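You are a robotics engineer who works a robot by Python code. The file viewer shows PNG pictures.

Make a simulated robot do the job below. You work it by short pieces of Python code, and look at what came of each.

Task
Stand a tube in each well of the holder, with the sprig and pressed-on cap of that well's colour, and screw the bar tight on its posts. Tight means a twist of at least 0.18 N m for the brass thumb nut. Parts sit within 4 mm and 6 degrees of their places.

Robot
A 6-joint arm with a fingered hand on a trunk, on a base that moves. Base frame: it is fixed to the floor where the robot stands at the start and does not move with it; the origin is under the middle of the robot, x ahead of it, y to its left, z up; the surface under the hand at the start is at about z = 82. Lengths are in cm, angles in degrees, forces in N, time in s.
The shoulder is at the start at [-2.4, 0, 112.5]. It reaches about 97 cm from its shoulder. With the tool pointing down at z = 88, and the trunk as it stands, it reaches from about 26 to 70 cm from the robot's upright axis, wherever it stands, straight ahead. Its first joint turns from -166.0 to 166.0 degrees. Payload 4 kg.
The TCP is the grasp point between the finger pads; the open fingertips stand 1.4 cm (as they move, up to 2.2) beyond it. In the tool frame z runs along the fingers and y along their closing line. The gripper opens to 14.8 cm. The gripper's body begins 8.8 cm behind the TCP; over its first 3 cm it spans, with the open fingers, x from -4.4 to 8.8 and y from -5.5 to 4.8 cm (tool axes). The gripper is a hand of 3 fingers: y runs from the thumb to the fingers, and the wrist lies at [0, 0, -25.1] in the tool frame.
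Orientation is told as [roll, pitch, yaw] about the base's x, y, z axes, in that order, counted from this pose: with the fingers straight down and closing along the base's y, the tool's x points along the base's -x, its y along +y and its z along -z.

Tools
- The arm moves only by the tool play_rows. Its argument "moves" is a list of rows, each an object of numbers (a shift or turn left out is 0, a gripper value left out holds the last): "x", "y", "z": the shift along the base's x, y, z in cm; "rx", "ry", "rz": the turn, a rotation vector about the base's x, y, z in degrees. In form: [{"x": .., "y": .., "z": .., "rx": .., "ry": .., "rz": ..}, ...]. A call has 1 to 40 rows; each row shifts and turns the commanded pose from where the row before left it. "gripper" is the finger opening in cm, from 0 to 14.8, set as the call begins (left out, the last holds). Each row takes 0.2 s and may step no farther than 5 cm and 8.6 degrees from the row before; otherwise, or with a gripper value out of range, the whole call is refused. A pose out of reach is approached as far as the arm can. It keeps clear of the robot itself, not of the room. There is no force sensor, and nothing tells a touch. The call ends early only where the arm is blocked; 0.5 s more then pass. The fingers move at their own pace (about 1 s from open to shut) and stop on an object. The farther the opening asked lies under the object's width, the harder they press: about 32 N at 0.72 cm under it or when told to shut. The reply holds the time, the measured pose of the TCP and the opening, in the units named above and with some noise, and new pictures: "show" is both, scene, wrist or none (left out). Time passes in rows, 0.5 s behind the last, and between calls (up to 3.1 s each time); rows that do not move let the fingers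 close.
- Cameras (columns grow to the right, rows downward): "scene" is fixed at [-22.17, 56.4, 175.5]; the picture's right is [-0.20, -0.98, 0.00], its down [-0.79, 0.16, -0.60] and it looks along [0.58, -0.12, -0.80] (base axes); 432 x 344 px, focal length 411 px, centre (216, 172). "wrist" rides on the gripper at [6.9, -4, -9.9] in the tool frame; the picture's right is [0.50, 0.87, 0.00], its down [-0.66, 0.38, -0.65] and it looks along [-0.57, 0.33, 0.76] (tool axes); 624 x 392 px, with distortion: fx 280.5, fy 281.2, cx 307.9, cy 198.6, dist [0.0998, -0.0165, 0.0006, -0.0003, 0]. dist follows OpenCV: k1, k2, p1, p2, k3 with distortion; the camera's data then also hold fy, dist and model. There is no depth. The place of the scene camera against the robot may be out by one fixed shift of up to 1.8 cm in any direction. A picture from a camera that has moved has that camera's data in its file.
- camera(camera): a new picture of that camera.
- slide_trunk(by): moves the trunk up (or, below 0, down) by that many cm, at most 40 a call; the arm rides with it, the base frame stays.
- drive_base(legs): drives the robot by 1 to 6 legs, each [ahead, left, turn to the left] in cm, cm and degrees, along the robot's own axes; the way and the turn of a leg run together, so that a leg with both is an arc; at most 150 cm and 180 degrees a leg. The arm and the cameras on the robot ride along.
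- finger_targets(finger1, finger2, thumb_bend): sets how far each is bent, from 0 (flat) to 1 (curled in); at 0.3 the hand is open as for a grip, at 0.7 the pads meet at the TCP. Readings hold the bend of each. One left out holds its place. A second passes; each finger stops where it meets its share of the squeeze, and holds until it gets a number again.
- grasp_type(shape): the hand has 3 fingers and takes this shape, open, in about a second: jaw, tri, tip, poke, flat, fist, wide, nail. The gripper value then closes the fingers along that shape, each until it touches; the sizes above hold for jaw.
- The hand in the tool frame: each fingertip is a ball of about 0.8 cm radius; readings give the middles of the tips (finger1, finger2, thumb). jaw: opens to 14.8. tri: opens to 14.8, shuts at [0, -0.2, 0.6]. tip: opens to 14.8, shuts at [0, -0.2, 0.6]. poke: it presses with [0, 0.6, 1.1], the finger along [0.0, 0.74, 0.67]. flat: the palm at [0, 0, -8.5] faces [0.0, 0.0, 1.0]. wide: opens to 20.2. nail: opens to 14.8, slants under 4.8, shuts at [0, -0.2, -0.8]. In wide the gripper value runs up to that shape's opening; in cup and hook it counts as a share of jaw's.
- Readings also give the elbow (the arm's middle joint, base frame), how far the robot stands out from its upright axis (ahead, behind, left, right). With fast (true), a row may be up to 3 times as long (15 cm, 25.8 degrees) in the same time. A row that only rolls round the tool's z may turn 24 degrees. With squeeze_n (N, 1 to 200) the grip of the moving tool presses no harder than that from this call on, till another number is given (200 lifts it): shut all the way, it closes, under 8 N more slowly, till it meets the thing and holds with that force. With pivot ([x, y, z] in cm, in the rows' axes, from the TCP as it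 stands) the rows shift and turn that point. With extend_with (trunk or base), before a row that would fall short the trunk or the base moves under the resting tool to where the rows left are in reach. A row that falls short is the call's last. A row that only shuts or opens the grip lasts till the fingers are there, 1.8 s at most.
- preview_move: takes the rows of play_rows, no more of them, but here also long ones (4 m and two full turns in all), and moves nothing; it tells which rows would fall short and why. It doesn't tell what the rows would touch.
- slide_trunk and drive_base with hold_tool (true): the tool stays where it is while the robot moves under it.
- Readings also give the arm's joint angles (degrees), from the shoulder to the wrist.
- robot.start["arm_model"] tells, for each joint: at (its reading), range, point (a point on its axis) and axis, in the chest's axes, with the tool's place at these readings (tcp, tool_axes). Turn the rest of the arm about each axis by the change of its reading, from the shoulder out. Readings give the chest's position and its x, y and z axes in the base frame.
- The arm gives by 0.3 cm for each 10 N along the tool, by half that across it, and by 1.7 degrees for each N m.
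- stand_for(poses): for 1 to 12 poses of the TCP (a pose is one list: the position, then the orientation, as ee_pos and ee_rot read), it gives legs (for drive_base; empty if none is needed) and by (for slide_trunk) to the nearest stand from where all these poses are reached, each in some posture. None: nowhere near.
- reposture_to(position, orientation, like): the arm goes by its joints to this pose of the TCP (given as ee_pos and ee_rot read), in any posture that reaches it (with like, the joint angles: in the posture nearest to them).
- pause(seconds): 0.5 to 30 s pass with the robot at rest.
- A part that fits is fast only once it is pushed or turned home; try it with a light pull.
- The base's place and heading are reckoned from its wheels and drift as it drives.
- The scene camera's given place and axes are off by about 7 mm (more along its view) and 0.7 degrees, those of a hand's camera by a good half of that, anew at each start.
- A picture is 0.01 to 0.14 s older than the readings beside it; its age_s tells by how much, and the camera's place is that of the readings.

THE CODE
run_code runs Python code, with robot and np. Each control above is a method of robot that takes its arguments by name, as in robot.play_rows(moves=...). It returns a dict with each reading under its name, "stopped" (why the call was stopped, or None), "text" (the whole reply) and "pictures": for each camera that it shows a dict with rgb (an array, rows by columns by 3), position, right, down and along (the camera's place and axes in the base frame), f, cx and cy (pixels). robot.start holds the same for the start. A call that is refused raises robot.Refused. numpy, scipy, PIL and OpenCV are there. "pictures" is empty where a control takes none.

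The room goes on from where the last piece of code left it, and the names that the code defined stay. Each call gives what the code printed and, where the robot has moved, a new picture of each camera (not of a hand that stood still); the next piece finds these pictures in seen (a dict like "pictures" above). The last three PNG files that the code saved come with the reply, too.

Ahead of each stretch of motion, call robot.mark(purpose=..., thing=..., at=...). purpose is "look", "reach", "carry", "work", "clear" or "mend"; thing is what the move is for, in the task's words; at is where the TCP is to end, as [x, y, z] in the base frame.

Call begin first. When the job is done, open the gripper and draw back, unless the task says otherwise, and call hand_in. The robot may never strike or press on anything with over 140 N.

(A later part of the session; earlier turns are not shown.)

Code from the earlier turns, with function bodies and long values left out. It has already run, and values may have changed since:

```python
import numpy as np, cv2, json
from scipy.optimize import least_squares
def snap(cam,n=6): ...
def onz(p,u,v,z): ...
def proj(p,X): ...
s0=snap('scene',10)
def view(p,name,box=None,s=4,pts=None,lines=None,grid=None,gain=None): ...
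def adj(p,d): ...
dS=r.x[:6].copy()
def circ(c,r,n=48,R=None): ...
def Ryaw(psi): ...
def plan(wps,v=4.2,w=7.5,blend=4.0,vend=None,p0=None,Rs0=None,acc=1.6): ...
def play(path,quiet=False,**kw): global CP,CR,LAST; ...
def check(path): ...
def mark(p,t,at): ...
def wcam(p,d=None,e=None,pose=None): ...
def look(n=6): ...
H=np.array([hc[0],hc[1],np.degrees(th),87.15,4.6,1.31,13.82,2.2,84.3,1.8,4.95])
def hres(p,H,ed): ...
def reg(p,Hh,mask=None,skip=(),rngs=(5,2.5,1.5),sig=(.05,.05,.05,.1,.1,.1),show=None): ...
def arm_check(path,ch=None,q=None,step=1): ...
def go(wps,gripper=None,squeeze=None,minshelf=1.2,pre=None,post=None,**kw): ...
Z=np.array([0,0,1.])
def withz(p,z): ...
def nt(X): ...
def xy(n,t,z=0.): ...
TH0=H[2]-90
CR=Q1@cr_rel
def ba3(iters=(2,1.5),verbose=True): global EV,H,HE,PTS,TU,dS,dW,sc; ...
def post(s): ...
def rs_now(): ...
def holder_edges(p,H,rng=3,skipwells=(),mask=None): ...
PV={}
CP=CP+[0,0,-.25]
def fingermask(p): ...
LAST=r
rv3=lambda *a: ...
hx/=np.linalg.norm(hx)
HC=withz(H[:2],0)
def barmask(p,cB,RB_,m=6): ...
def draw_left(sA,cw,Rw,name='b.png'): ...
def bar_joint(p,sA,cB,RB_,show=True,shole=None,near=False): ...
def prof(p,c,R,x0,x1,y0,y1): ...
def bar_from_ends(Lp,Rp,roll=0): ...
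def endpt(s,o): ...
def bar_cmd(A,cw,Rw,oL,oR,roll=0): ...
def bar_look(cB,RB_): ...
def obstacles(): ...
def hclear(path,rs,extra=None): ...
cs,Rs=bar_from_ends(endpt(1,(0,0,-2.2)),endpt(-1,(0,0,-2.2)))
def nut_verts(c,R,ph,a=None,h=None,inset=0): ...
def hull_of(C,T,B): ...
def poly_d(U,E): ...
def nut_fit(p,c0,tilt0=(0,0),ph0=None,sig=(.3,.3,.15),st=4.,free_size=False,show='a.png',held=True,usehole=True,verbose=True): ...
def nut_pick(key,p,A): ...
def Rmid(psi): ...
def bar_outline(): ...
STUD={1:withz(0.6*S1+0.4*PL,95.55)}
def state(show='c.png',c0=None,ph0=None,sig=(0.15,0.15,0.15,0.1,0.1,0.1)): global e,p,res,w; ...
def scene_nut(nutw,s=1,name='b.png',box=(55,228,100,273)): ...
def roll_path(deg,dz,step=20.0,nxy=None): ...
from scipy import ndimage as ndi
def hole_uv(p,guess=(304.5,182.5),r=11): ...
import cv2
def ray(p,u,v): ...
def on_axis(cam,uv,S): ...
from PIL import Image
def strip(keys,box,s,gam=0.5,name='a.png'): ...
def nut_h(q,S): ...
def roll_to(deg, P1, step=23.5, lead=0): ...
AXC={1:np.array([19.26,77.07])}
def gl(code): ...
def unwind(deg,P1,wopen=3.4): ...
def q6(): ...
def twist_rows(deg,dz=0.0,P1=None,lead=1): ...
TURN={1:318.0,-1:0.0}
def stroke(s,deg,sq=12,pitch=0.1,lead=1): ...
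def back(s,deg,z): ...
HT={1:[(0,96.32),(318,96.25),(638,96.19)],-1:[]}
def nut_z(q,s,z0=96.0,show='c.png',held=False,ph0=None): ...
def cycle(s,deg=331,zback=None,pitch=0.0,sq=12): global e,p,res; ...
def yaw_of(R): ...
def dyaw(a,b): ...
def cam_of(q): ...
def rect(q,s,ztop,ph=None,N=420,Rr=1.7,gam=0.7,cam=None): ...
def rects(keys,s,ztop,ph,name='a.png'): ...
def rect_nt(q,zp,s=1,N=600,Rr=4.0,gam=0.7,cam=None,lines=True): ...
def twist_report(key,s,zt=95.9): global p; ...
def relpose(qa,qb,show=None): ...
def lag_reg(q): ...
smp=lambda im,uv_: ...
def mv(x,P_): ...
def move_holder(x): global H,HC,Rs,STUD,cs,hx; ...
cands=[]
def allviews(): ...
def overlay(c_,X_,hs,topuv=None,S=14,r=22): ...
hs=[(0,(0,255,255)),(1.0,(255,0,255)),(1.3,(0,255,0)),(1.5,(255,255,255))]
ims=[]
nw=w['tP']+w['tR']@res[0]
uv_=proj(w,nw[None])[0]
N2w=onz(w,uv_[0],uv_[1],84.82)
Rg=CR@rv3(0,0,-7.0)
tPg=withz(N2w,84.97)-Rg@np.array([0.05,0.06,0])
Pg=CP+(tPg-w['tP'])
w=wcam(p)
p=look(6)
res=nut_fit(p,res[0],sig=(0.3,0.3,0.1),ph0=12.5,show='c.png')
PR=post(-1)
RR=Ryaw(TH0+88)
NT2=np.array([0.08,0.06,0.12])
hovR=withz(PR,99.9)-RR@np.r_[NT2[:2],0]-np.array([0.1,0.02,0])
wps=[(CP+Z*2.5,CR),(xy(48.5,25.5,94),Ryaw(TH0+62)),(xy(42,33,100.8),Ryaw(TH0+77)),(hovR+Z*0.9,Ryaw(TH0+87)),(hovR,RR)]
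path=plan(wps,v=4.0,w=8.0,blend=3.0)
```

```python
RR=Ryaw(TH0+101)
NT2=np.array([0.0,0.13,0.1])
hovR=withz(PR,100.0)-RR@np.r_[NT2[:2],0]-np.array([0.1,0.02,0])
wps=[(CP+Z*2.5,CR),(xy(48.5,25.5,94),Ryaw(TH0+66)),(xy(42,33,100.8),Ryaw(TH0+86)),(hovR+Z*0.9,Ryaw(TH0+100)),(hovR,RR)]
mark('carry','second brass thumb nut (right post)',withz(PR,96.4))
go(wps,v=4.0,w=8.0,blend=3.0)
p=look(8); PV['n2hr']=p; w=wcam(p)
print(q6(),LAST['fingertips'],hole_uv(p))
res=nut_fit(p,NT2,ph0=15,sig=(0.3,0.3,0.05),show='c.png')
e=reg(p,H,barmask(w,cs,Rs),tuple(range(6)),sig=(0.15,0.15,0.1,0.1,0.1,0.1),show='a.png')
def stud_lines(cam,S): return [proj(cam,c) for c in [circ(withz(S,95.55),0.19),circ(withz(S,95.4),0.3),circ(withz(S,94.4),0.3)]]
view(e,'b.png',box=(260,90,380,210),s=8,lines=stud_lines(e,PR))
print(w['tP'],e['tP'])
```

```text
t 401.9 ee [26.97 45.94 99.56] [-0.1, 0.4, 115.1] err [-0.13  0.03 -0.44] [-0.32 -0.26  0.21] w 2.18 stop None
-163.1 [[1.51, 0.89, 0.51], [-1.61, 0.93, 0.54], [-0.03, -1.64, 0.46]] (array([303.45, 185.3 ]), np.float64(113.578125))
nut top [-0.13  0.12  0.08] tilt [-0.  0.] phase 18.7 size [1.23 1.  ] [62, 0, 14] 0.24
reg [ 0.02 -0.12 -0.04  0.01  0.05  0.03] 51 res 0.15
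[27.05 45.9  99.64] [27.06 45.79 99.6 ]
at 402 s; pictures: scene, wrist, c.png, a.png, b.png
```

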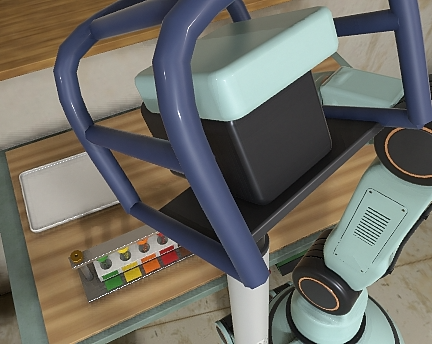

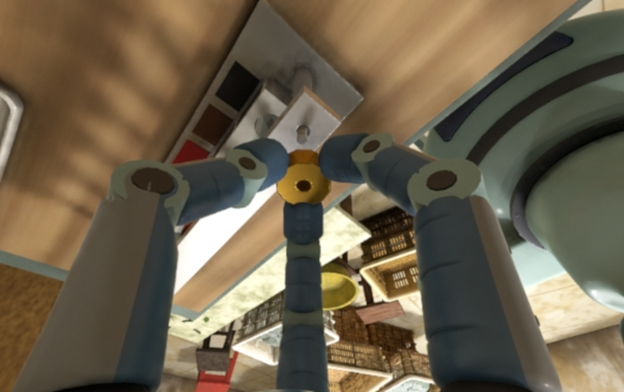

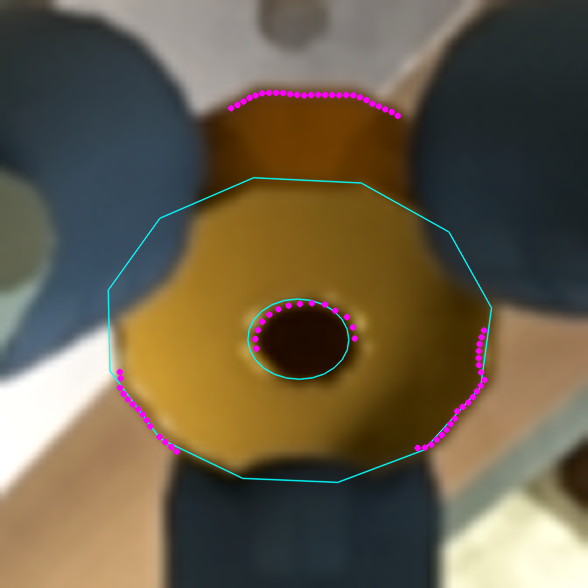

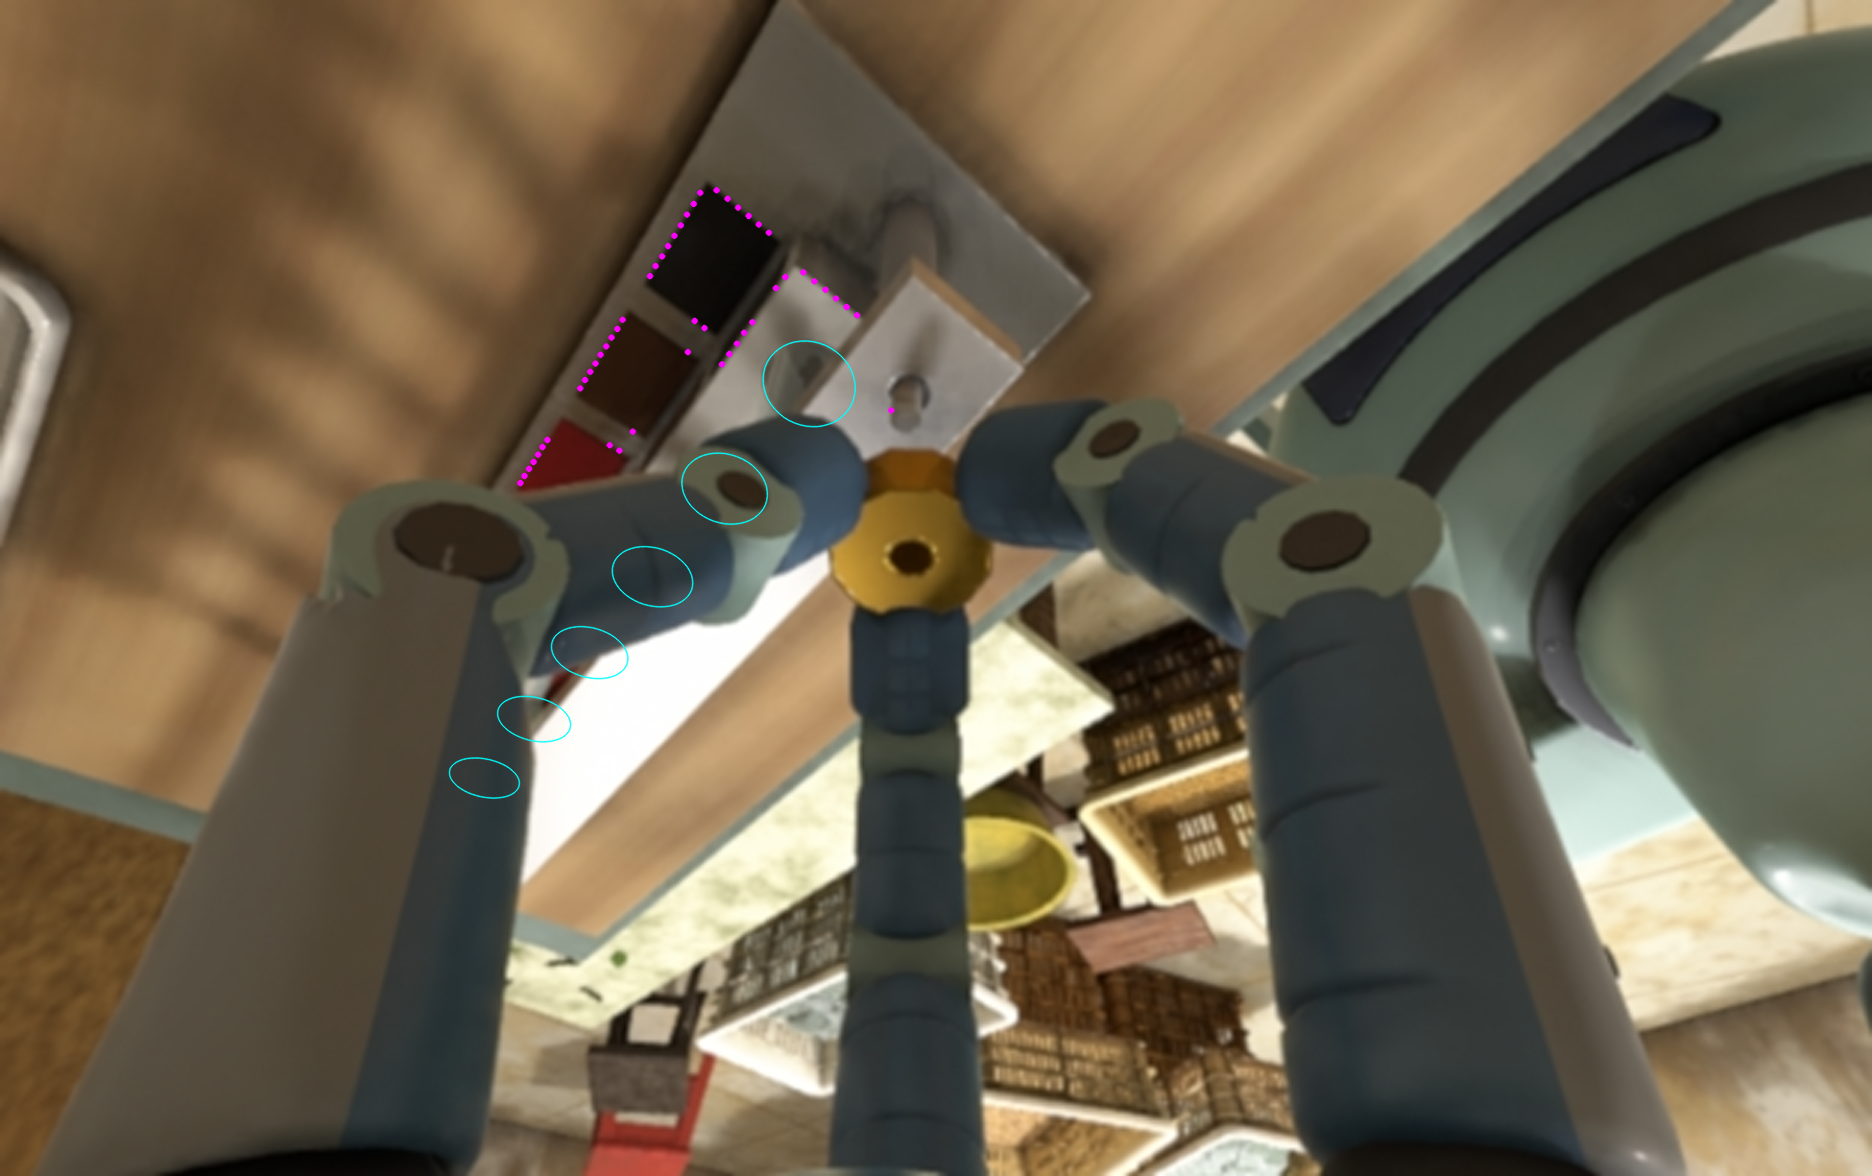

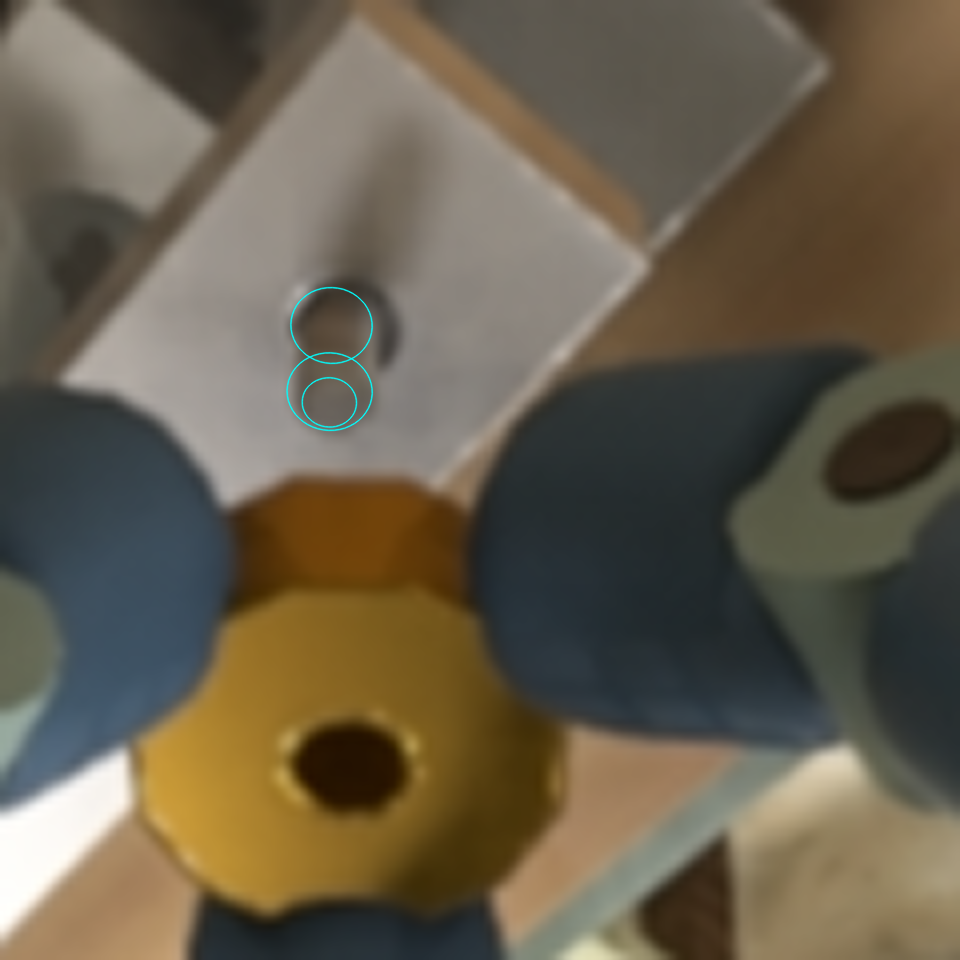

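```python
uvp=proj(e,withz(PR,95.55)[None])[0]+np.array([0.75,-0.5])
S2=onz(e,uvp[0],uvp[1],95.55); print(S2,PR)
STUD[-1]=withz(0.8*S2+0.2*PR,95.55)
NT2=np.array([-0.08,0.15,0.08])
nw=e['tP']+e['tR']@NT2; dd=STUD[-1]-nw; print('nut',nw,dd,'axis',e['tR'][:,2])
tgt=CP+np.r_[dd[:2],97.3-nw[2]]
go([(CP+np.r_[dd[:2],-1.2],RR),(tgt,RR)],v=1.0,acc=0.5,blend=0.6)
def state2(key):
    global p,w,e
    p=look(8); w=wcam(p); PV[key]=p
    e=reg(p,H,barmask(w,cs,Rs),tuple(range(6)),sig=(0.15,0.15,0.1,0.1,0.1,0.1))
    nw=e['tP']+e['tR']@NT2
    print('tP',e['tP'],'nut',nw,'stud-nut',STUD[-1]-nw,'hole',hole_uv(p)[0],LAST['fingertips'])
    return nw
nw=state2('n2_a')
np.set_printoptions(precision=3); rp=relpose(PV['n2hr'],p); np.set_printoptions(precision=2)
view(e,'a.png',box=(240,110,370,240),s=7)
```

```text
[27.08 45.82 95.55] [27.08 45.88 95.4 ]
nut [26.89 45.79 99.52] [ 0.18  0.04 -3.97] axis [ 0.   -0.01 -1.  ]
t 403.0 ee [27.25 45.72 97.56] [-0.1, 0.3, 115.0] err [-0.03 -0.23 -0.22] [-0.23 -0.22  0.11] w 2.18 stop None
reg [-0.01 -0.08 -0.03  0.01  0.02  0.04] 42 res 0.08
tP [27.29 45.74 97.53] nut [27.12 45.75 97.45] stud-nut [-0.04  0.09 -1.9 ] hole [303.41 185.38] [[1.51, 0.89, 0.51], [-1.61, 0.93, 0.54], [-0.03, -1.64, 0.46]]
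relpose dP [ 0.225 -0.004 -2.043] dRot(base) [ 0.014  0.065 -0.114] sd [0.022 0.01  0.01 ] n 197 near 28 res 0.28
at 403 s; pictures: scene, wrist, a.png
```

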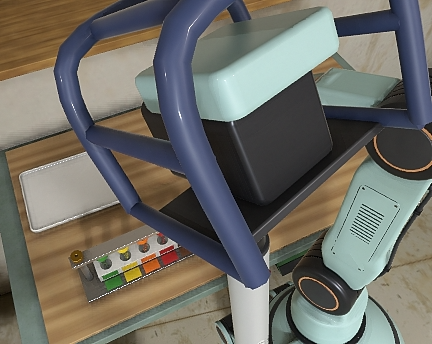

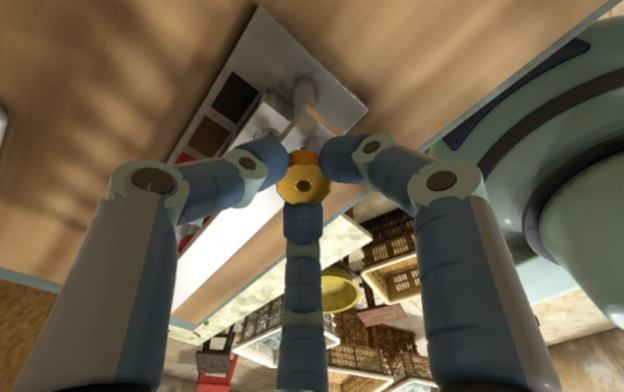

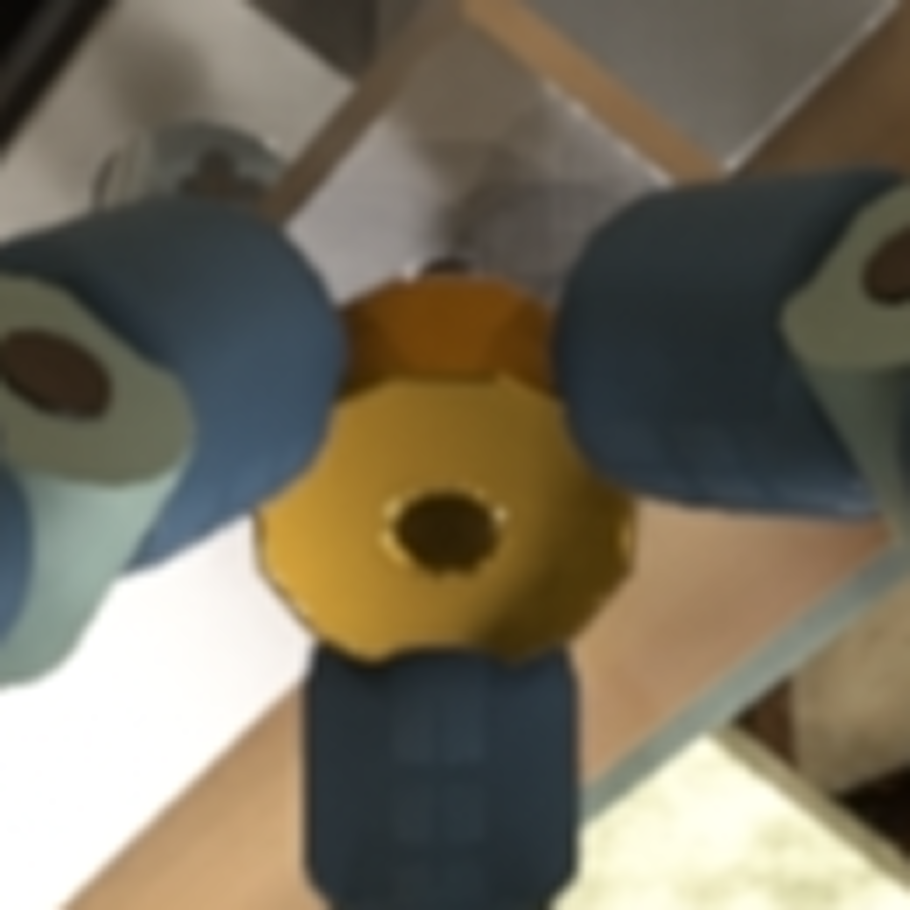

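```python
Pa=CP+np.array([-0.04,0.10,-0.12])
play([(Pa,RR),(Pa-Z*0.22,RR),(Pa-Z*0.45,RR),(Pa-Z*0.7,RR)])
nw=state2('n2_b')
strip(['n2_a','n2_b'],(240,110,370,240),7,0.8)
```

```text
t 404.1 ee [27.24 45.83 96.65] [-0.1, 0.3, 115.0] err [ 0.   -0.22 -0.31] [-0.23 -0.22  0.11] w 2.18 stop None
reg [-0.03 -0.1  -0.03  0.    0.02  0.04] 38 res 0.08
tP [27.27 45.76 96.64] nut [27.1  45.77 96.55] stud-nut [-0.03  0.06 -1.  ] hole [303.45 185.52] [[1.51, 0.89, 0.51], [-1.61, 0.93, 0.54], [-0.03, -1.64, 0.46]]
at 404 s; pictures: scene, wrist, a.png
```

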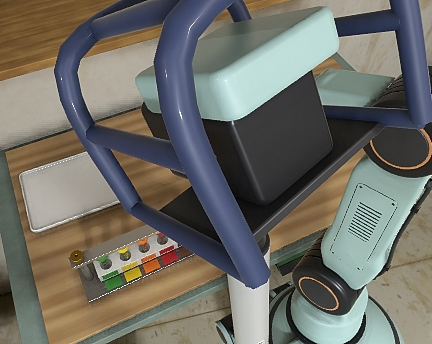

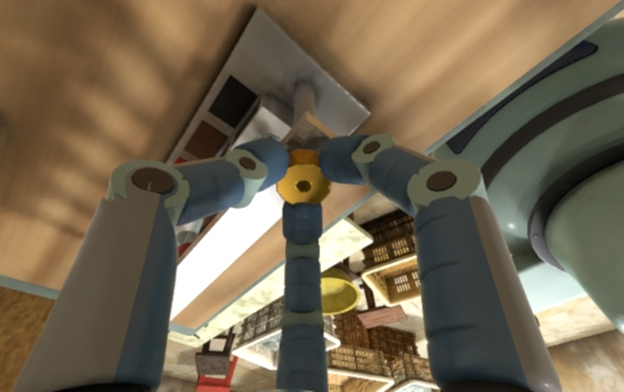

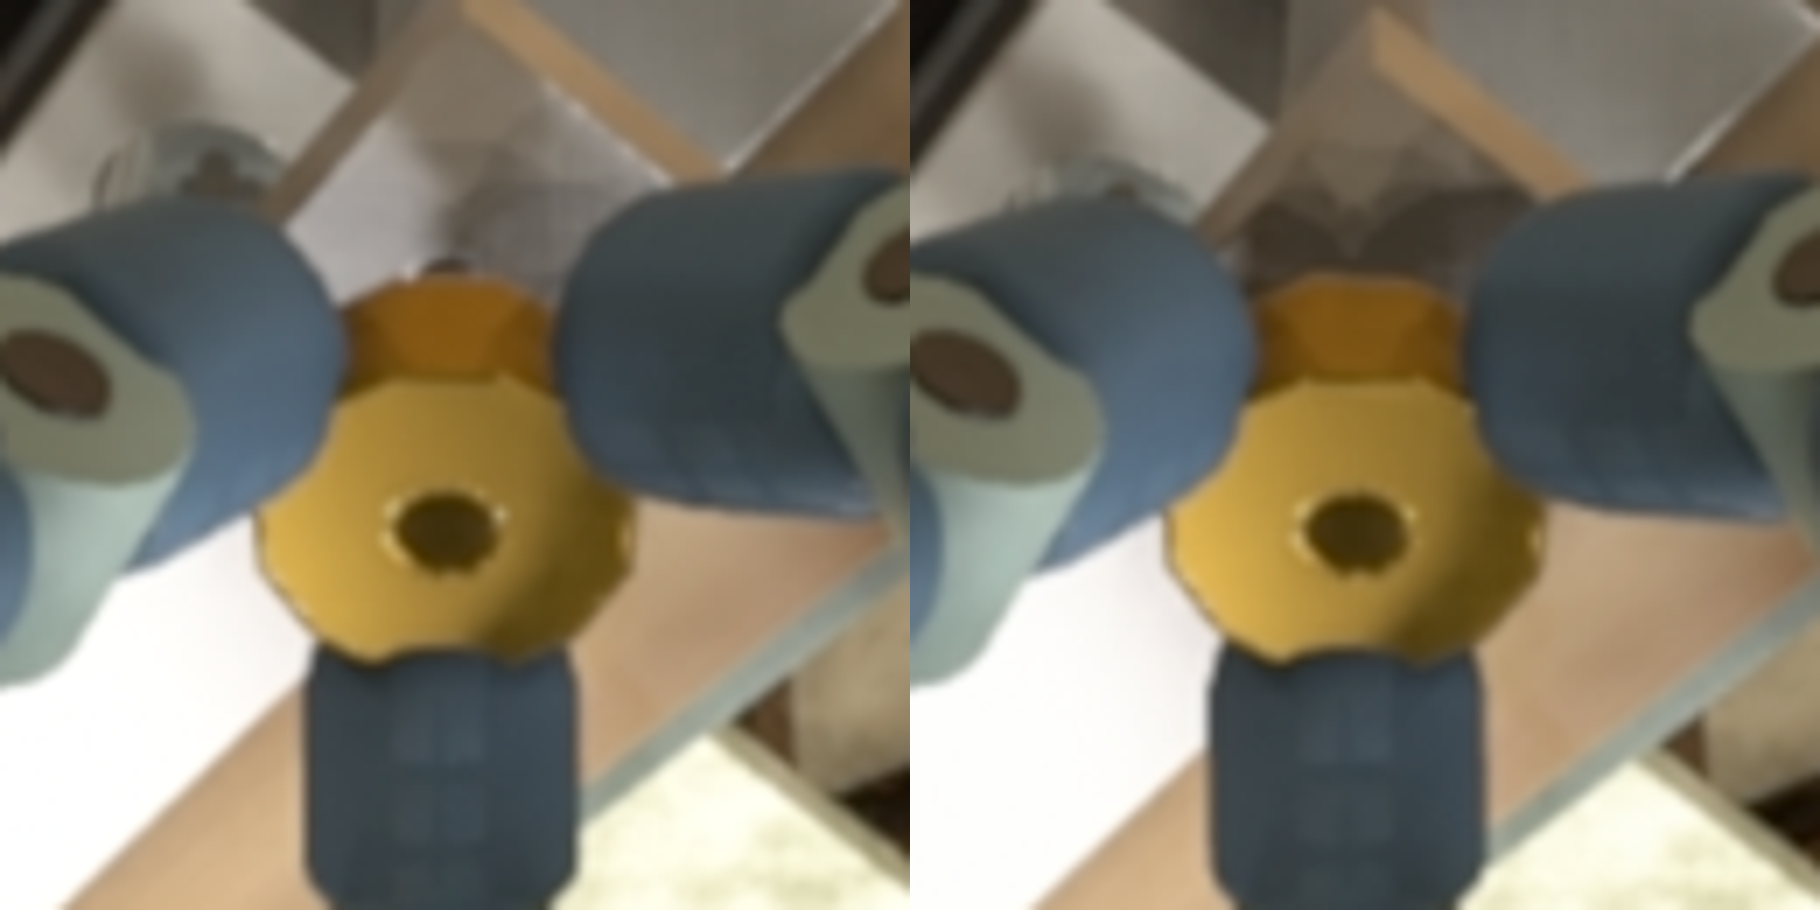

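```python
mark('work','second brass thumb nut (right post)',CP-Z*0.5)
oo=np.array([-0.1,0.09,0]); Pa=CP+np.array([-0.01,0.05,-0.42]); Ac=Pa+RR@oo
deg=328.0; n_=14; an=[8]+[8+(deg-18)*i/n_ for i in range(1,n_+1)]+[deg]
pth=[(Pa+Z*0.2,RR),(Pa,RR),(Pa,RR)]+[(Ac-(RR@rv3(0,0,x))@oo-Z*0.07*x/deg,RR@rv3(0,0,x)) for x in an]
print(check(pth),arm_check(pth)['qend'])
play(pth); TURN[-1]=deg
nw=state2('n2_s1'); print(q6())
nut_z(p,-1,96.28,held=True)
view(e,'a.png',box=(240,110,370,240),s=7)
```

```text
every row is in reach [-22.24 -14.56   0.   132.83  -5.2   51.81 165.07]
t 408.3 ee [27.21 46.02 96.27] [-0.2, 0.0, 147.0] err [-0.03 -0.16 -0.2 ] [ 0.17 -0.11  0.11] w 2.16 stop None
reg [ 0.03  0.05 -0.35  0.01  0.12 -0.03] 55 res 0.29
tP [27.31 46.07 95.91] nut [27.16 45.99 95.83] stud-nut [-0.08 -0.15 -0.28] hole [305.36 186.17] [[1.42, 0.76, 0.51], [-1.57, 1.11, 0.48], [-0.03, -1.56, 0.49]]
164.6
reg [ 0.03  0.02 -0.23 -0.    0.01 -0.01] 55 res 0.36
top [27.08 45.84 96.07] phase tool 15.1 world(cw) 18.1 tPz 96.03
at 408 s; pictures: scene, wrist, c.png, a.png
```

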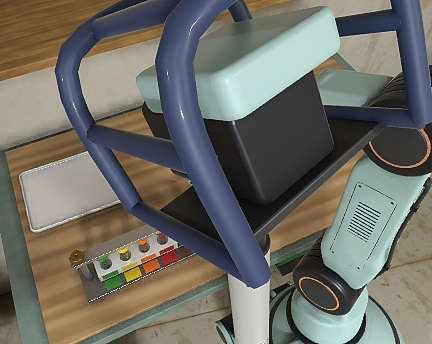

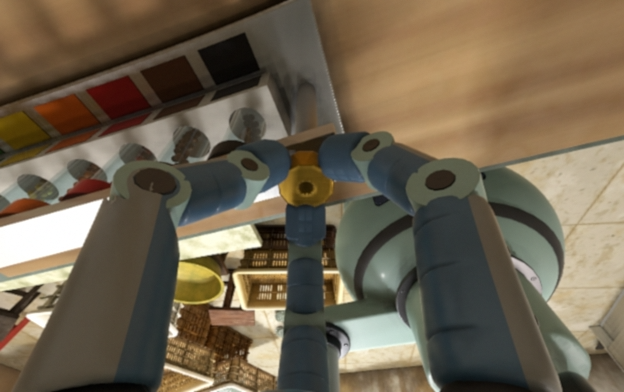

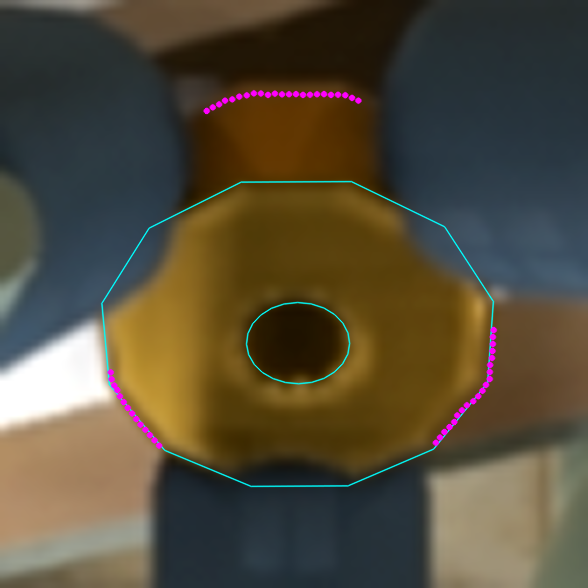

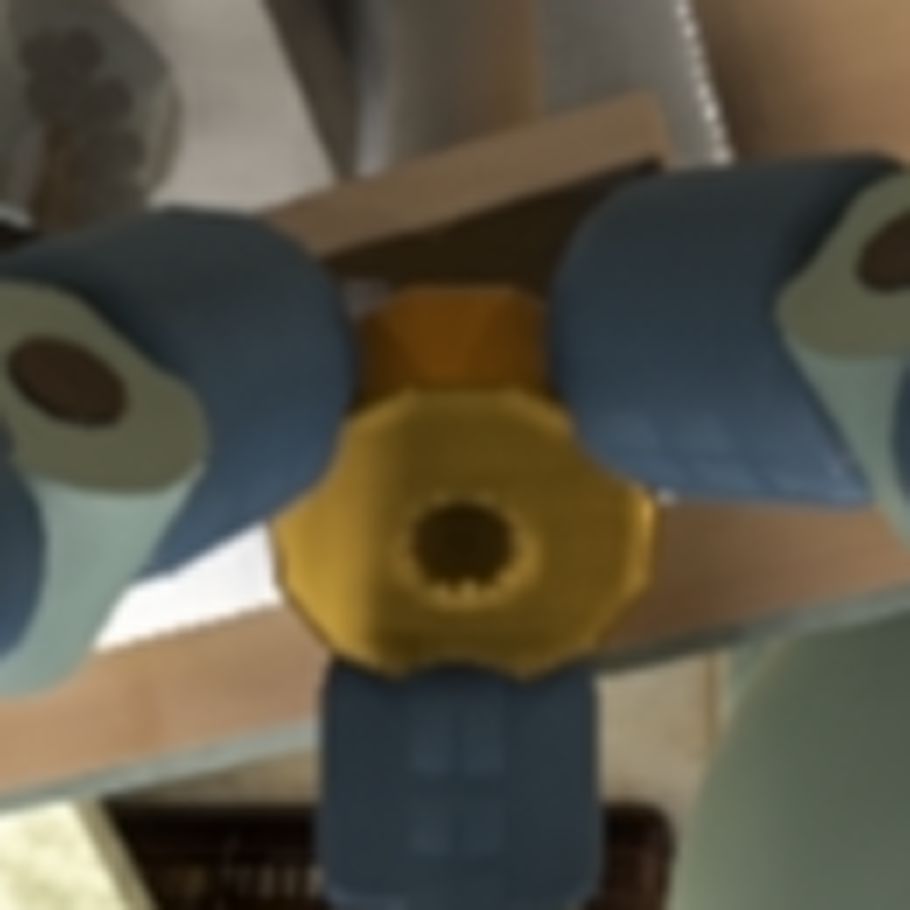

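```python
def holder_shift(ref,now=None,ret=False):
    now=adj(dict(s0,rgb=snap('scene',10)['rgb']),dS) if now is None else now
    ga=ndi.gaussian_filter(ref['rgb'].astype(float),(0.7,0.7,0)); gb=ndi.gaussian_filter(now['rgb'].astype(float),(0.7,0.7,0))
    pts=np.array([withz(HC+hx*a_+np.array([hx[1],-hx[0],0])*b_,84.46) for a_ in np.arange(-3,17.0,0.2) for b_ in np.arange(-5.2,-1.5,0.15)])
    uv0=proj(ref,pts); keep=(uv0[:,1]>215+(uv0[:,0]-135)*0.55+6)&(uv0[:,0]<182)
    pts=pts[keep]; uv0=uv0[keep]; I0=smp(ga,uv0)
    s_=least_squares(lambda x:(smp(gb,proj(now,mv(x,pts)))*x[3]-I0).ravel(),[0.01,0.01,0.02,1.0],loss='soft_l1',f_scale=5,x_scale=[.1,.1,.3,.02],diff_step=None)
    print('holder shift',s_.x,np.median(np.abs(s_.fun)).round(2))
    return s_.x,now
x_,sNow=holder_shift(PV['sc_off2'])
def fit_holder(q,show=None):
    ww=wcam(q); Hh=H.copy(); bm_=barmask(ww,cs,Rs)
    for rng in (5,2.5,1.5):
        ed=holder_edges(ww,Hh,rng,tuple(range(6)),bm_)
        def f(x):
            H2=H.copy(); H2[:3]+=x
            return np.r_[hres(ww,H2,ed),x/np.array([1,1,3])]
        s_=least_squares(f,Hh[:3]-H[:3],loss='soft_l1',f_scale=0.3); Hh=H.copy(); Hh[:3]+=s_.x
    print('holder fit',s_.x,len(s_.fun)-3,np.median(np.abs(s_.fun)).round(2),'right post moves',mv(s_.x,post(-1)[None])[0]-post(-1))
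    return s_.x
for k_ in ['n2hr','n2_a','n2_b','n2_s1']: fit_holder(PV[k_])
e=reg(p,H,barmask(w,cs,Rs),tuple(range(6)),sig=(0.15,0.15,0.03,0.05,0.05,0.1),show='a.png')
```

```text
holder shift [-0.   -0.   -0.01  0.99] 1.05
holder fit [ 0.    0.14 -0.07] 51 0.12 right post moves [-0.01  0.13  0.  ]
holder fit [ 0.03  0.1  -0.12] 42 0.08 right post moves [-0.    0.09  0.  ]
holder fit [ 0.05  0.12 -0.1 ] 38 0.07 right post moves [0.03 0.11 0.  ]
holder fit [-0.08  0.02  0.13] 47 0.11 right post moves [-0.05  0.03 -0.  ]
reg [ 0.07 -0.01 -0.04 -0.01  0.03 -0.04] 54 res 0.33
at 408 s; pictures: a.png
```

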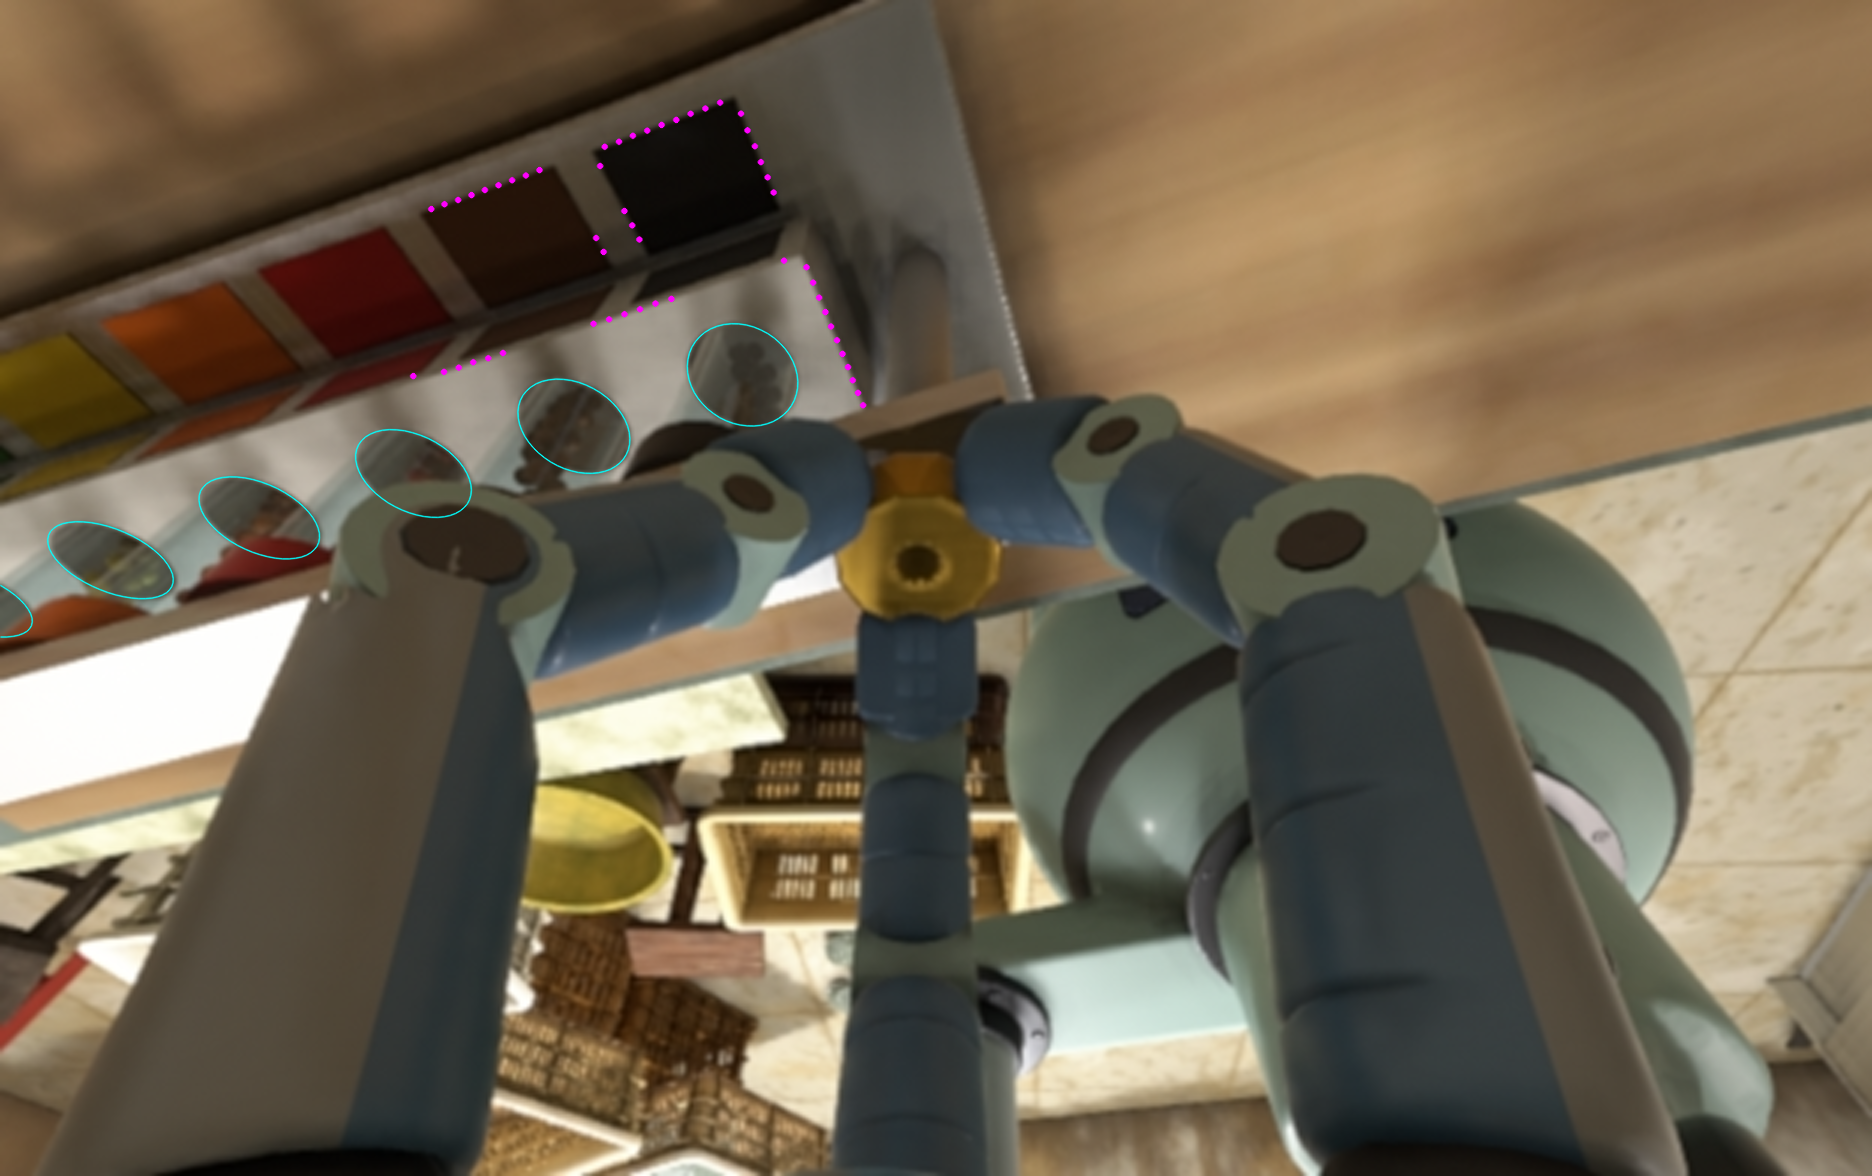

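```python
AXC[-1]=np.array([27.05,46.06])
def back(s,deg,z,wopen=3.5):
    play(twist_rows(-deg,0,np.r_[AXC[s],z]),gripper=wopen)
    print('  q6',q6(),LAST['fingertips'])
back(-1,330,96.5)
p=look(8); PV['n2_o328']=p
zt,res,e=nut_z(p,-1,96.25); HT[-1]=[(328,round(float(zt),3))]
print(hole_uv(p))
strip(['n2_o328'],(240,110,370,240),7,0.8)
```

```text
t 412.2 ee [27.1  46.09 96.17] [0.0, 0.4, 117.2] err [ 0.05  0.03 -0.33] [-0.36 -0.18  0.31] w 3.69 stop None
  q6 -165.1 [[2.2, 1.32, 0.51], [-2.16, 1.29, 0.65], [-0.01, -2.6, 0.57]]
reg [-0.08 -0.17  0.02  0.    0.    0.01] 34 res 0.06
top [27.05 45.8  96.3 ] phase tool 17.2 world(cw) 19.9 tPz 96.19
(array([302.99, 185.04]), np.float64(119.171875))
at 412 s; pictures: scene, wrist, c.png, a.png
```

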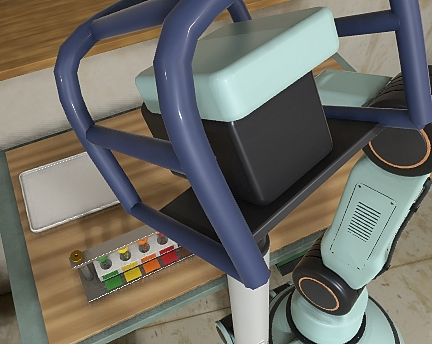

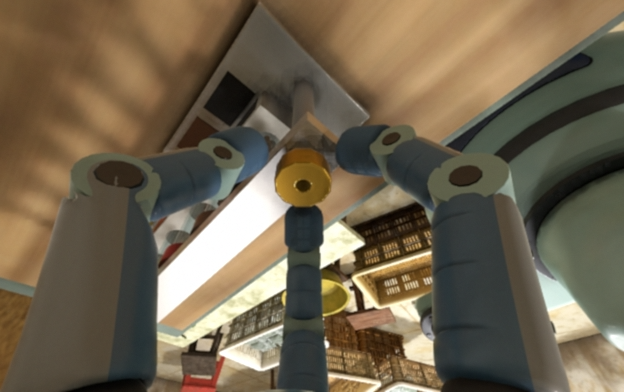

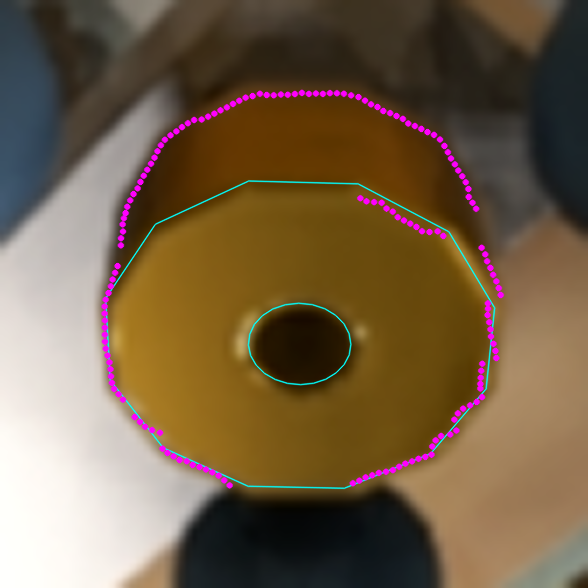

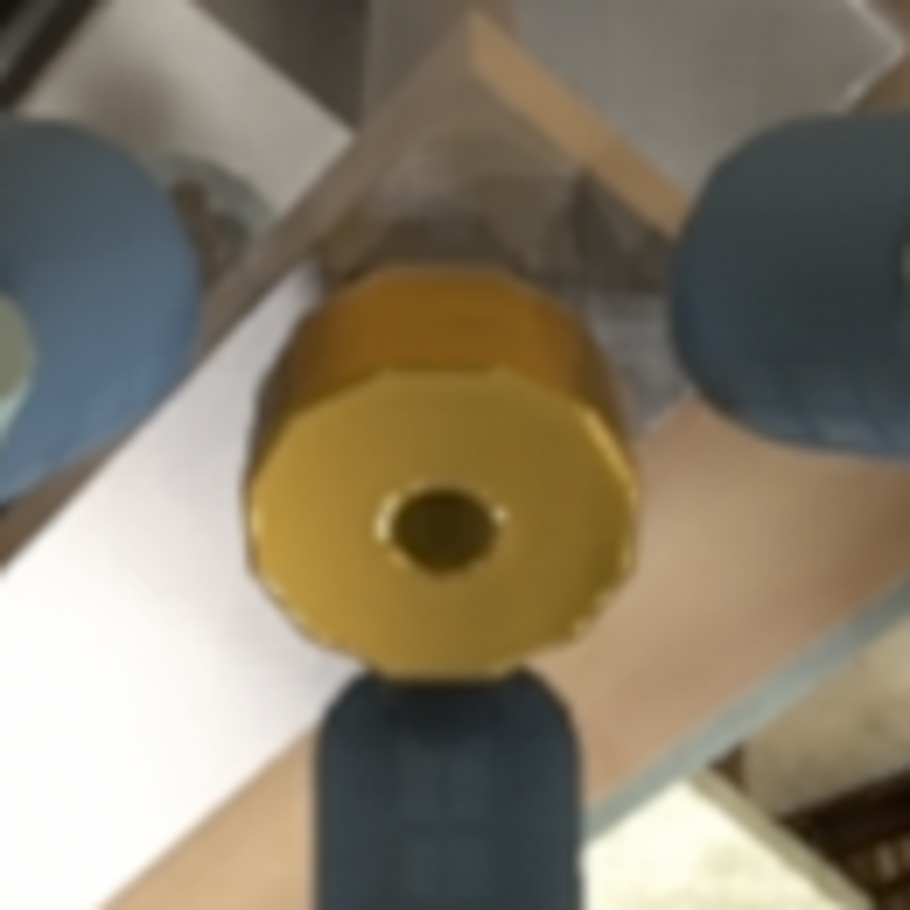

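```python
def cycle2(deg=330,zback=96.45,sq=14,pitch=0.05):
    global p,e,res
    play(twist_rows(deg,-pitch*deg/360,lead=1),gripper=1.0,squeeze_n=sq); TURN[-1]+=deg
    ft=np.array(LAST['fingertips']); lat=[ft[0,:2]@[-0.5,0.866],ft[1,:2]@[-0.5,-0.866]]
    print('  tips',LAST['fingertips'],'lateral',np.round(lat,2),'q6',q6(),'turned',TURN[-1])
    p=look(6); PV[f'n2_s{int(TURN[-1])}']=p; ps=p
    if max(abs(lat[0]),abs(lat[1]))>0.33: print('fingers deflected: stop'); return ps,ps
    back(-1,deg,zback)
    p=look(8); PV[f'n2_o{int(TURN[-1])}']=p
    zt,res,e=nut_z(p,-1,HT[-1][-1][1]-0.09)
    HT[-1].append((TURN[-1],round(float(zt),3))); print(HT[-1])
    return ps,p
v1=cycle2()
strip(['n2_o328',v1[0],v1[1]],(255,110,355,225),6,0.7)
```

```text
t 417.1 ee [27.01 46.02 96.05] [0.0, 0.2, 147.1] err [-0.04 -0.04 -0.4 ] [-0.11 -0.17  0.21] w 2.38 stop None
  tips [[1.62, 0.93, 0.53], [-1.44, 0.78, 0.51], [-0.02, -1.81, 0.51]] lateral [-0.    0.04] q6 164.9 turned 658.0
t 422.2 ee [26.98 46.02 96.1 ] [0.0, 0.4, 117.0] err [-0.07 -0.04 -0.35] [-0.36 -0.18  0.11] w 3.53 stop None
  q6 -164.7 [[2.24, 1.28, 0.65], [-2.24, 1.33, 0.52], [-0.04, -2.52, 0.66]]
reg [-0.06 -0.05  0.01  0.    0.    0.01] 35 res 0.08
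top [27.08 45.83 96.17] phase tool 16.2 world(cw) 19.1 tPz 96.17
[(328, 96.301), (658.0, 96.169)]
at 422 s; pictures: scene, wrist, c.png, a.png
```

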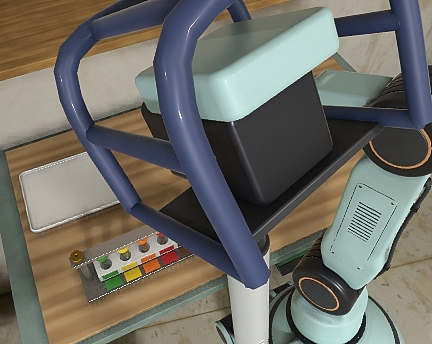

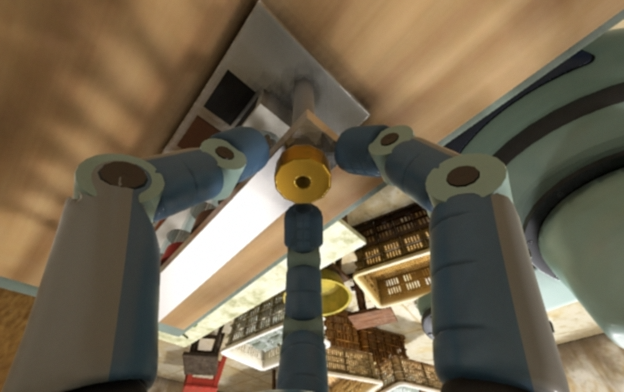

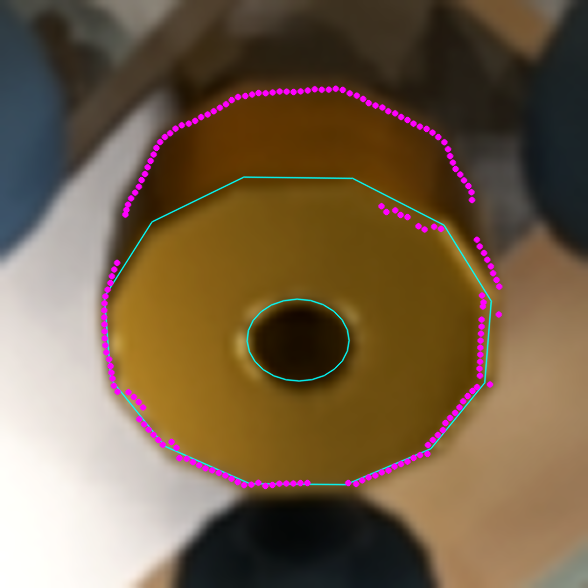

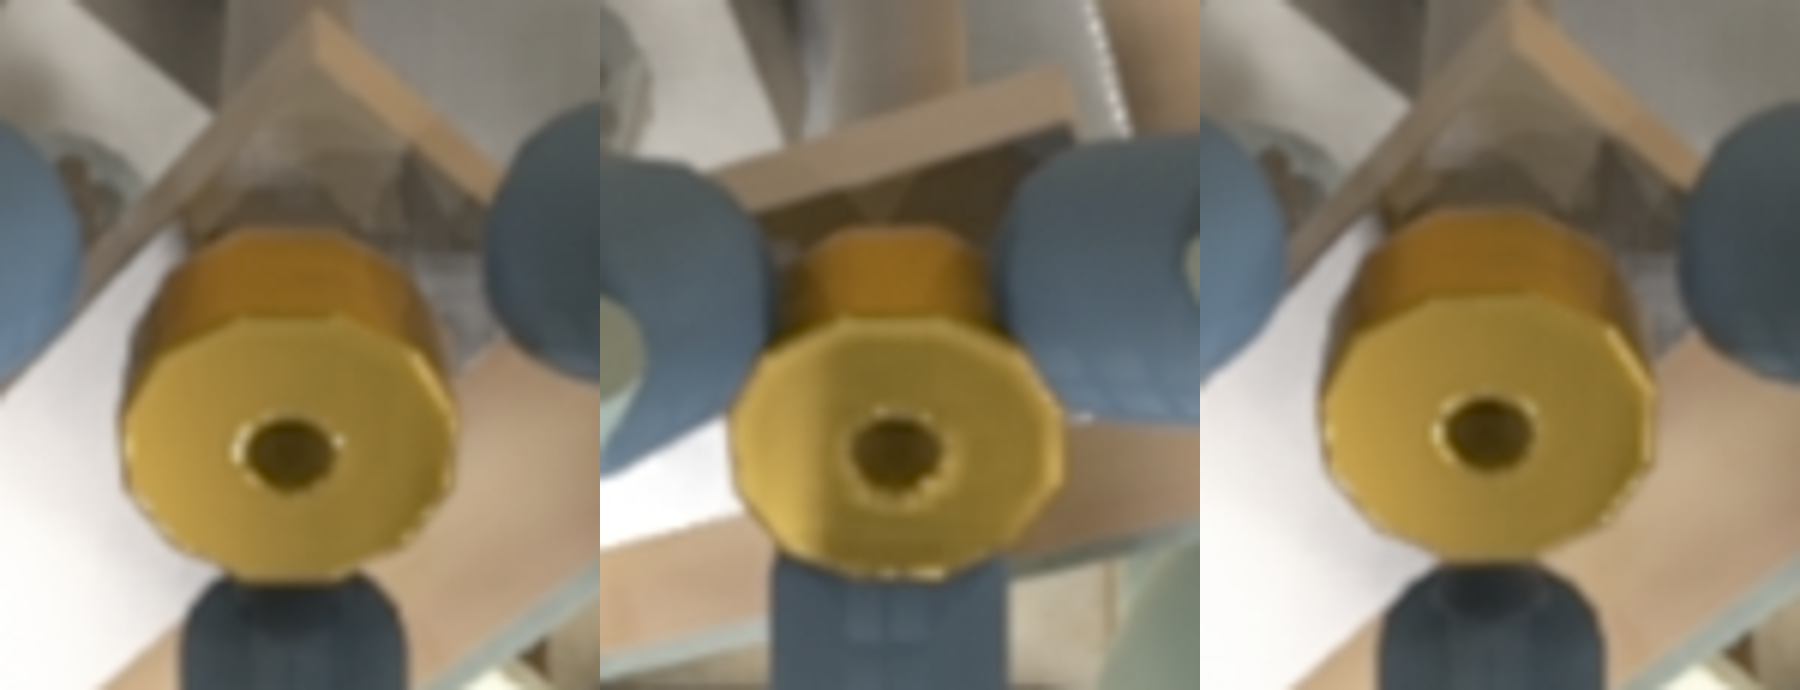

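```python
v2=cycle2(zback=96.42)
strip([v1[1],v2[0],v2[1]],(255,110,355,225),6,0.7)
strip(['n2_o328',v1[1],v2[1],v2[0]],(288,168,318,198),14,0.5,'b.png')
```

```text
t 426.3 ee [27.01 45.97 96.07] [-0.3, 0.1, 147.0] err [-0.04 -0.09 -0.33] [ 0.2  -0.25  0.11] w 1.74 stop None
  tips [[1.62, 1.07, 0.59], [-1.38, 0.87, 0.51], [0.02, -1.59, 0.57]] lateral [ 0.12 -0.06] q6 165.0 turned 988.0
t 430.8 ee [27.16 46.02 96.21] [0.0, 0.3, 117.3] err [ 0.11 -0.04 -0.21] [-0.27 -0.14  0.41] w 3.62 stop None
  q6 -165.0 [[2.21, 1.36, 0.59], [-2.14, 1.32, 0.53], [-0.02, -2.58, 0.64]]
reg [-0.06 -0.05  0.04  0.    0.   -0.01] 37 res 0.08
top [27.06 45.81 96.08] phase tool 9.4 world(cw) 12.1 tPz 96.22
[(328, 96.301), (658.0, 96.169), (988.0, 96.083)]
at 431 s; pictures: scene, wrist, c.png, a.png, b.png
```

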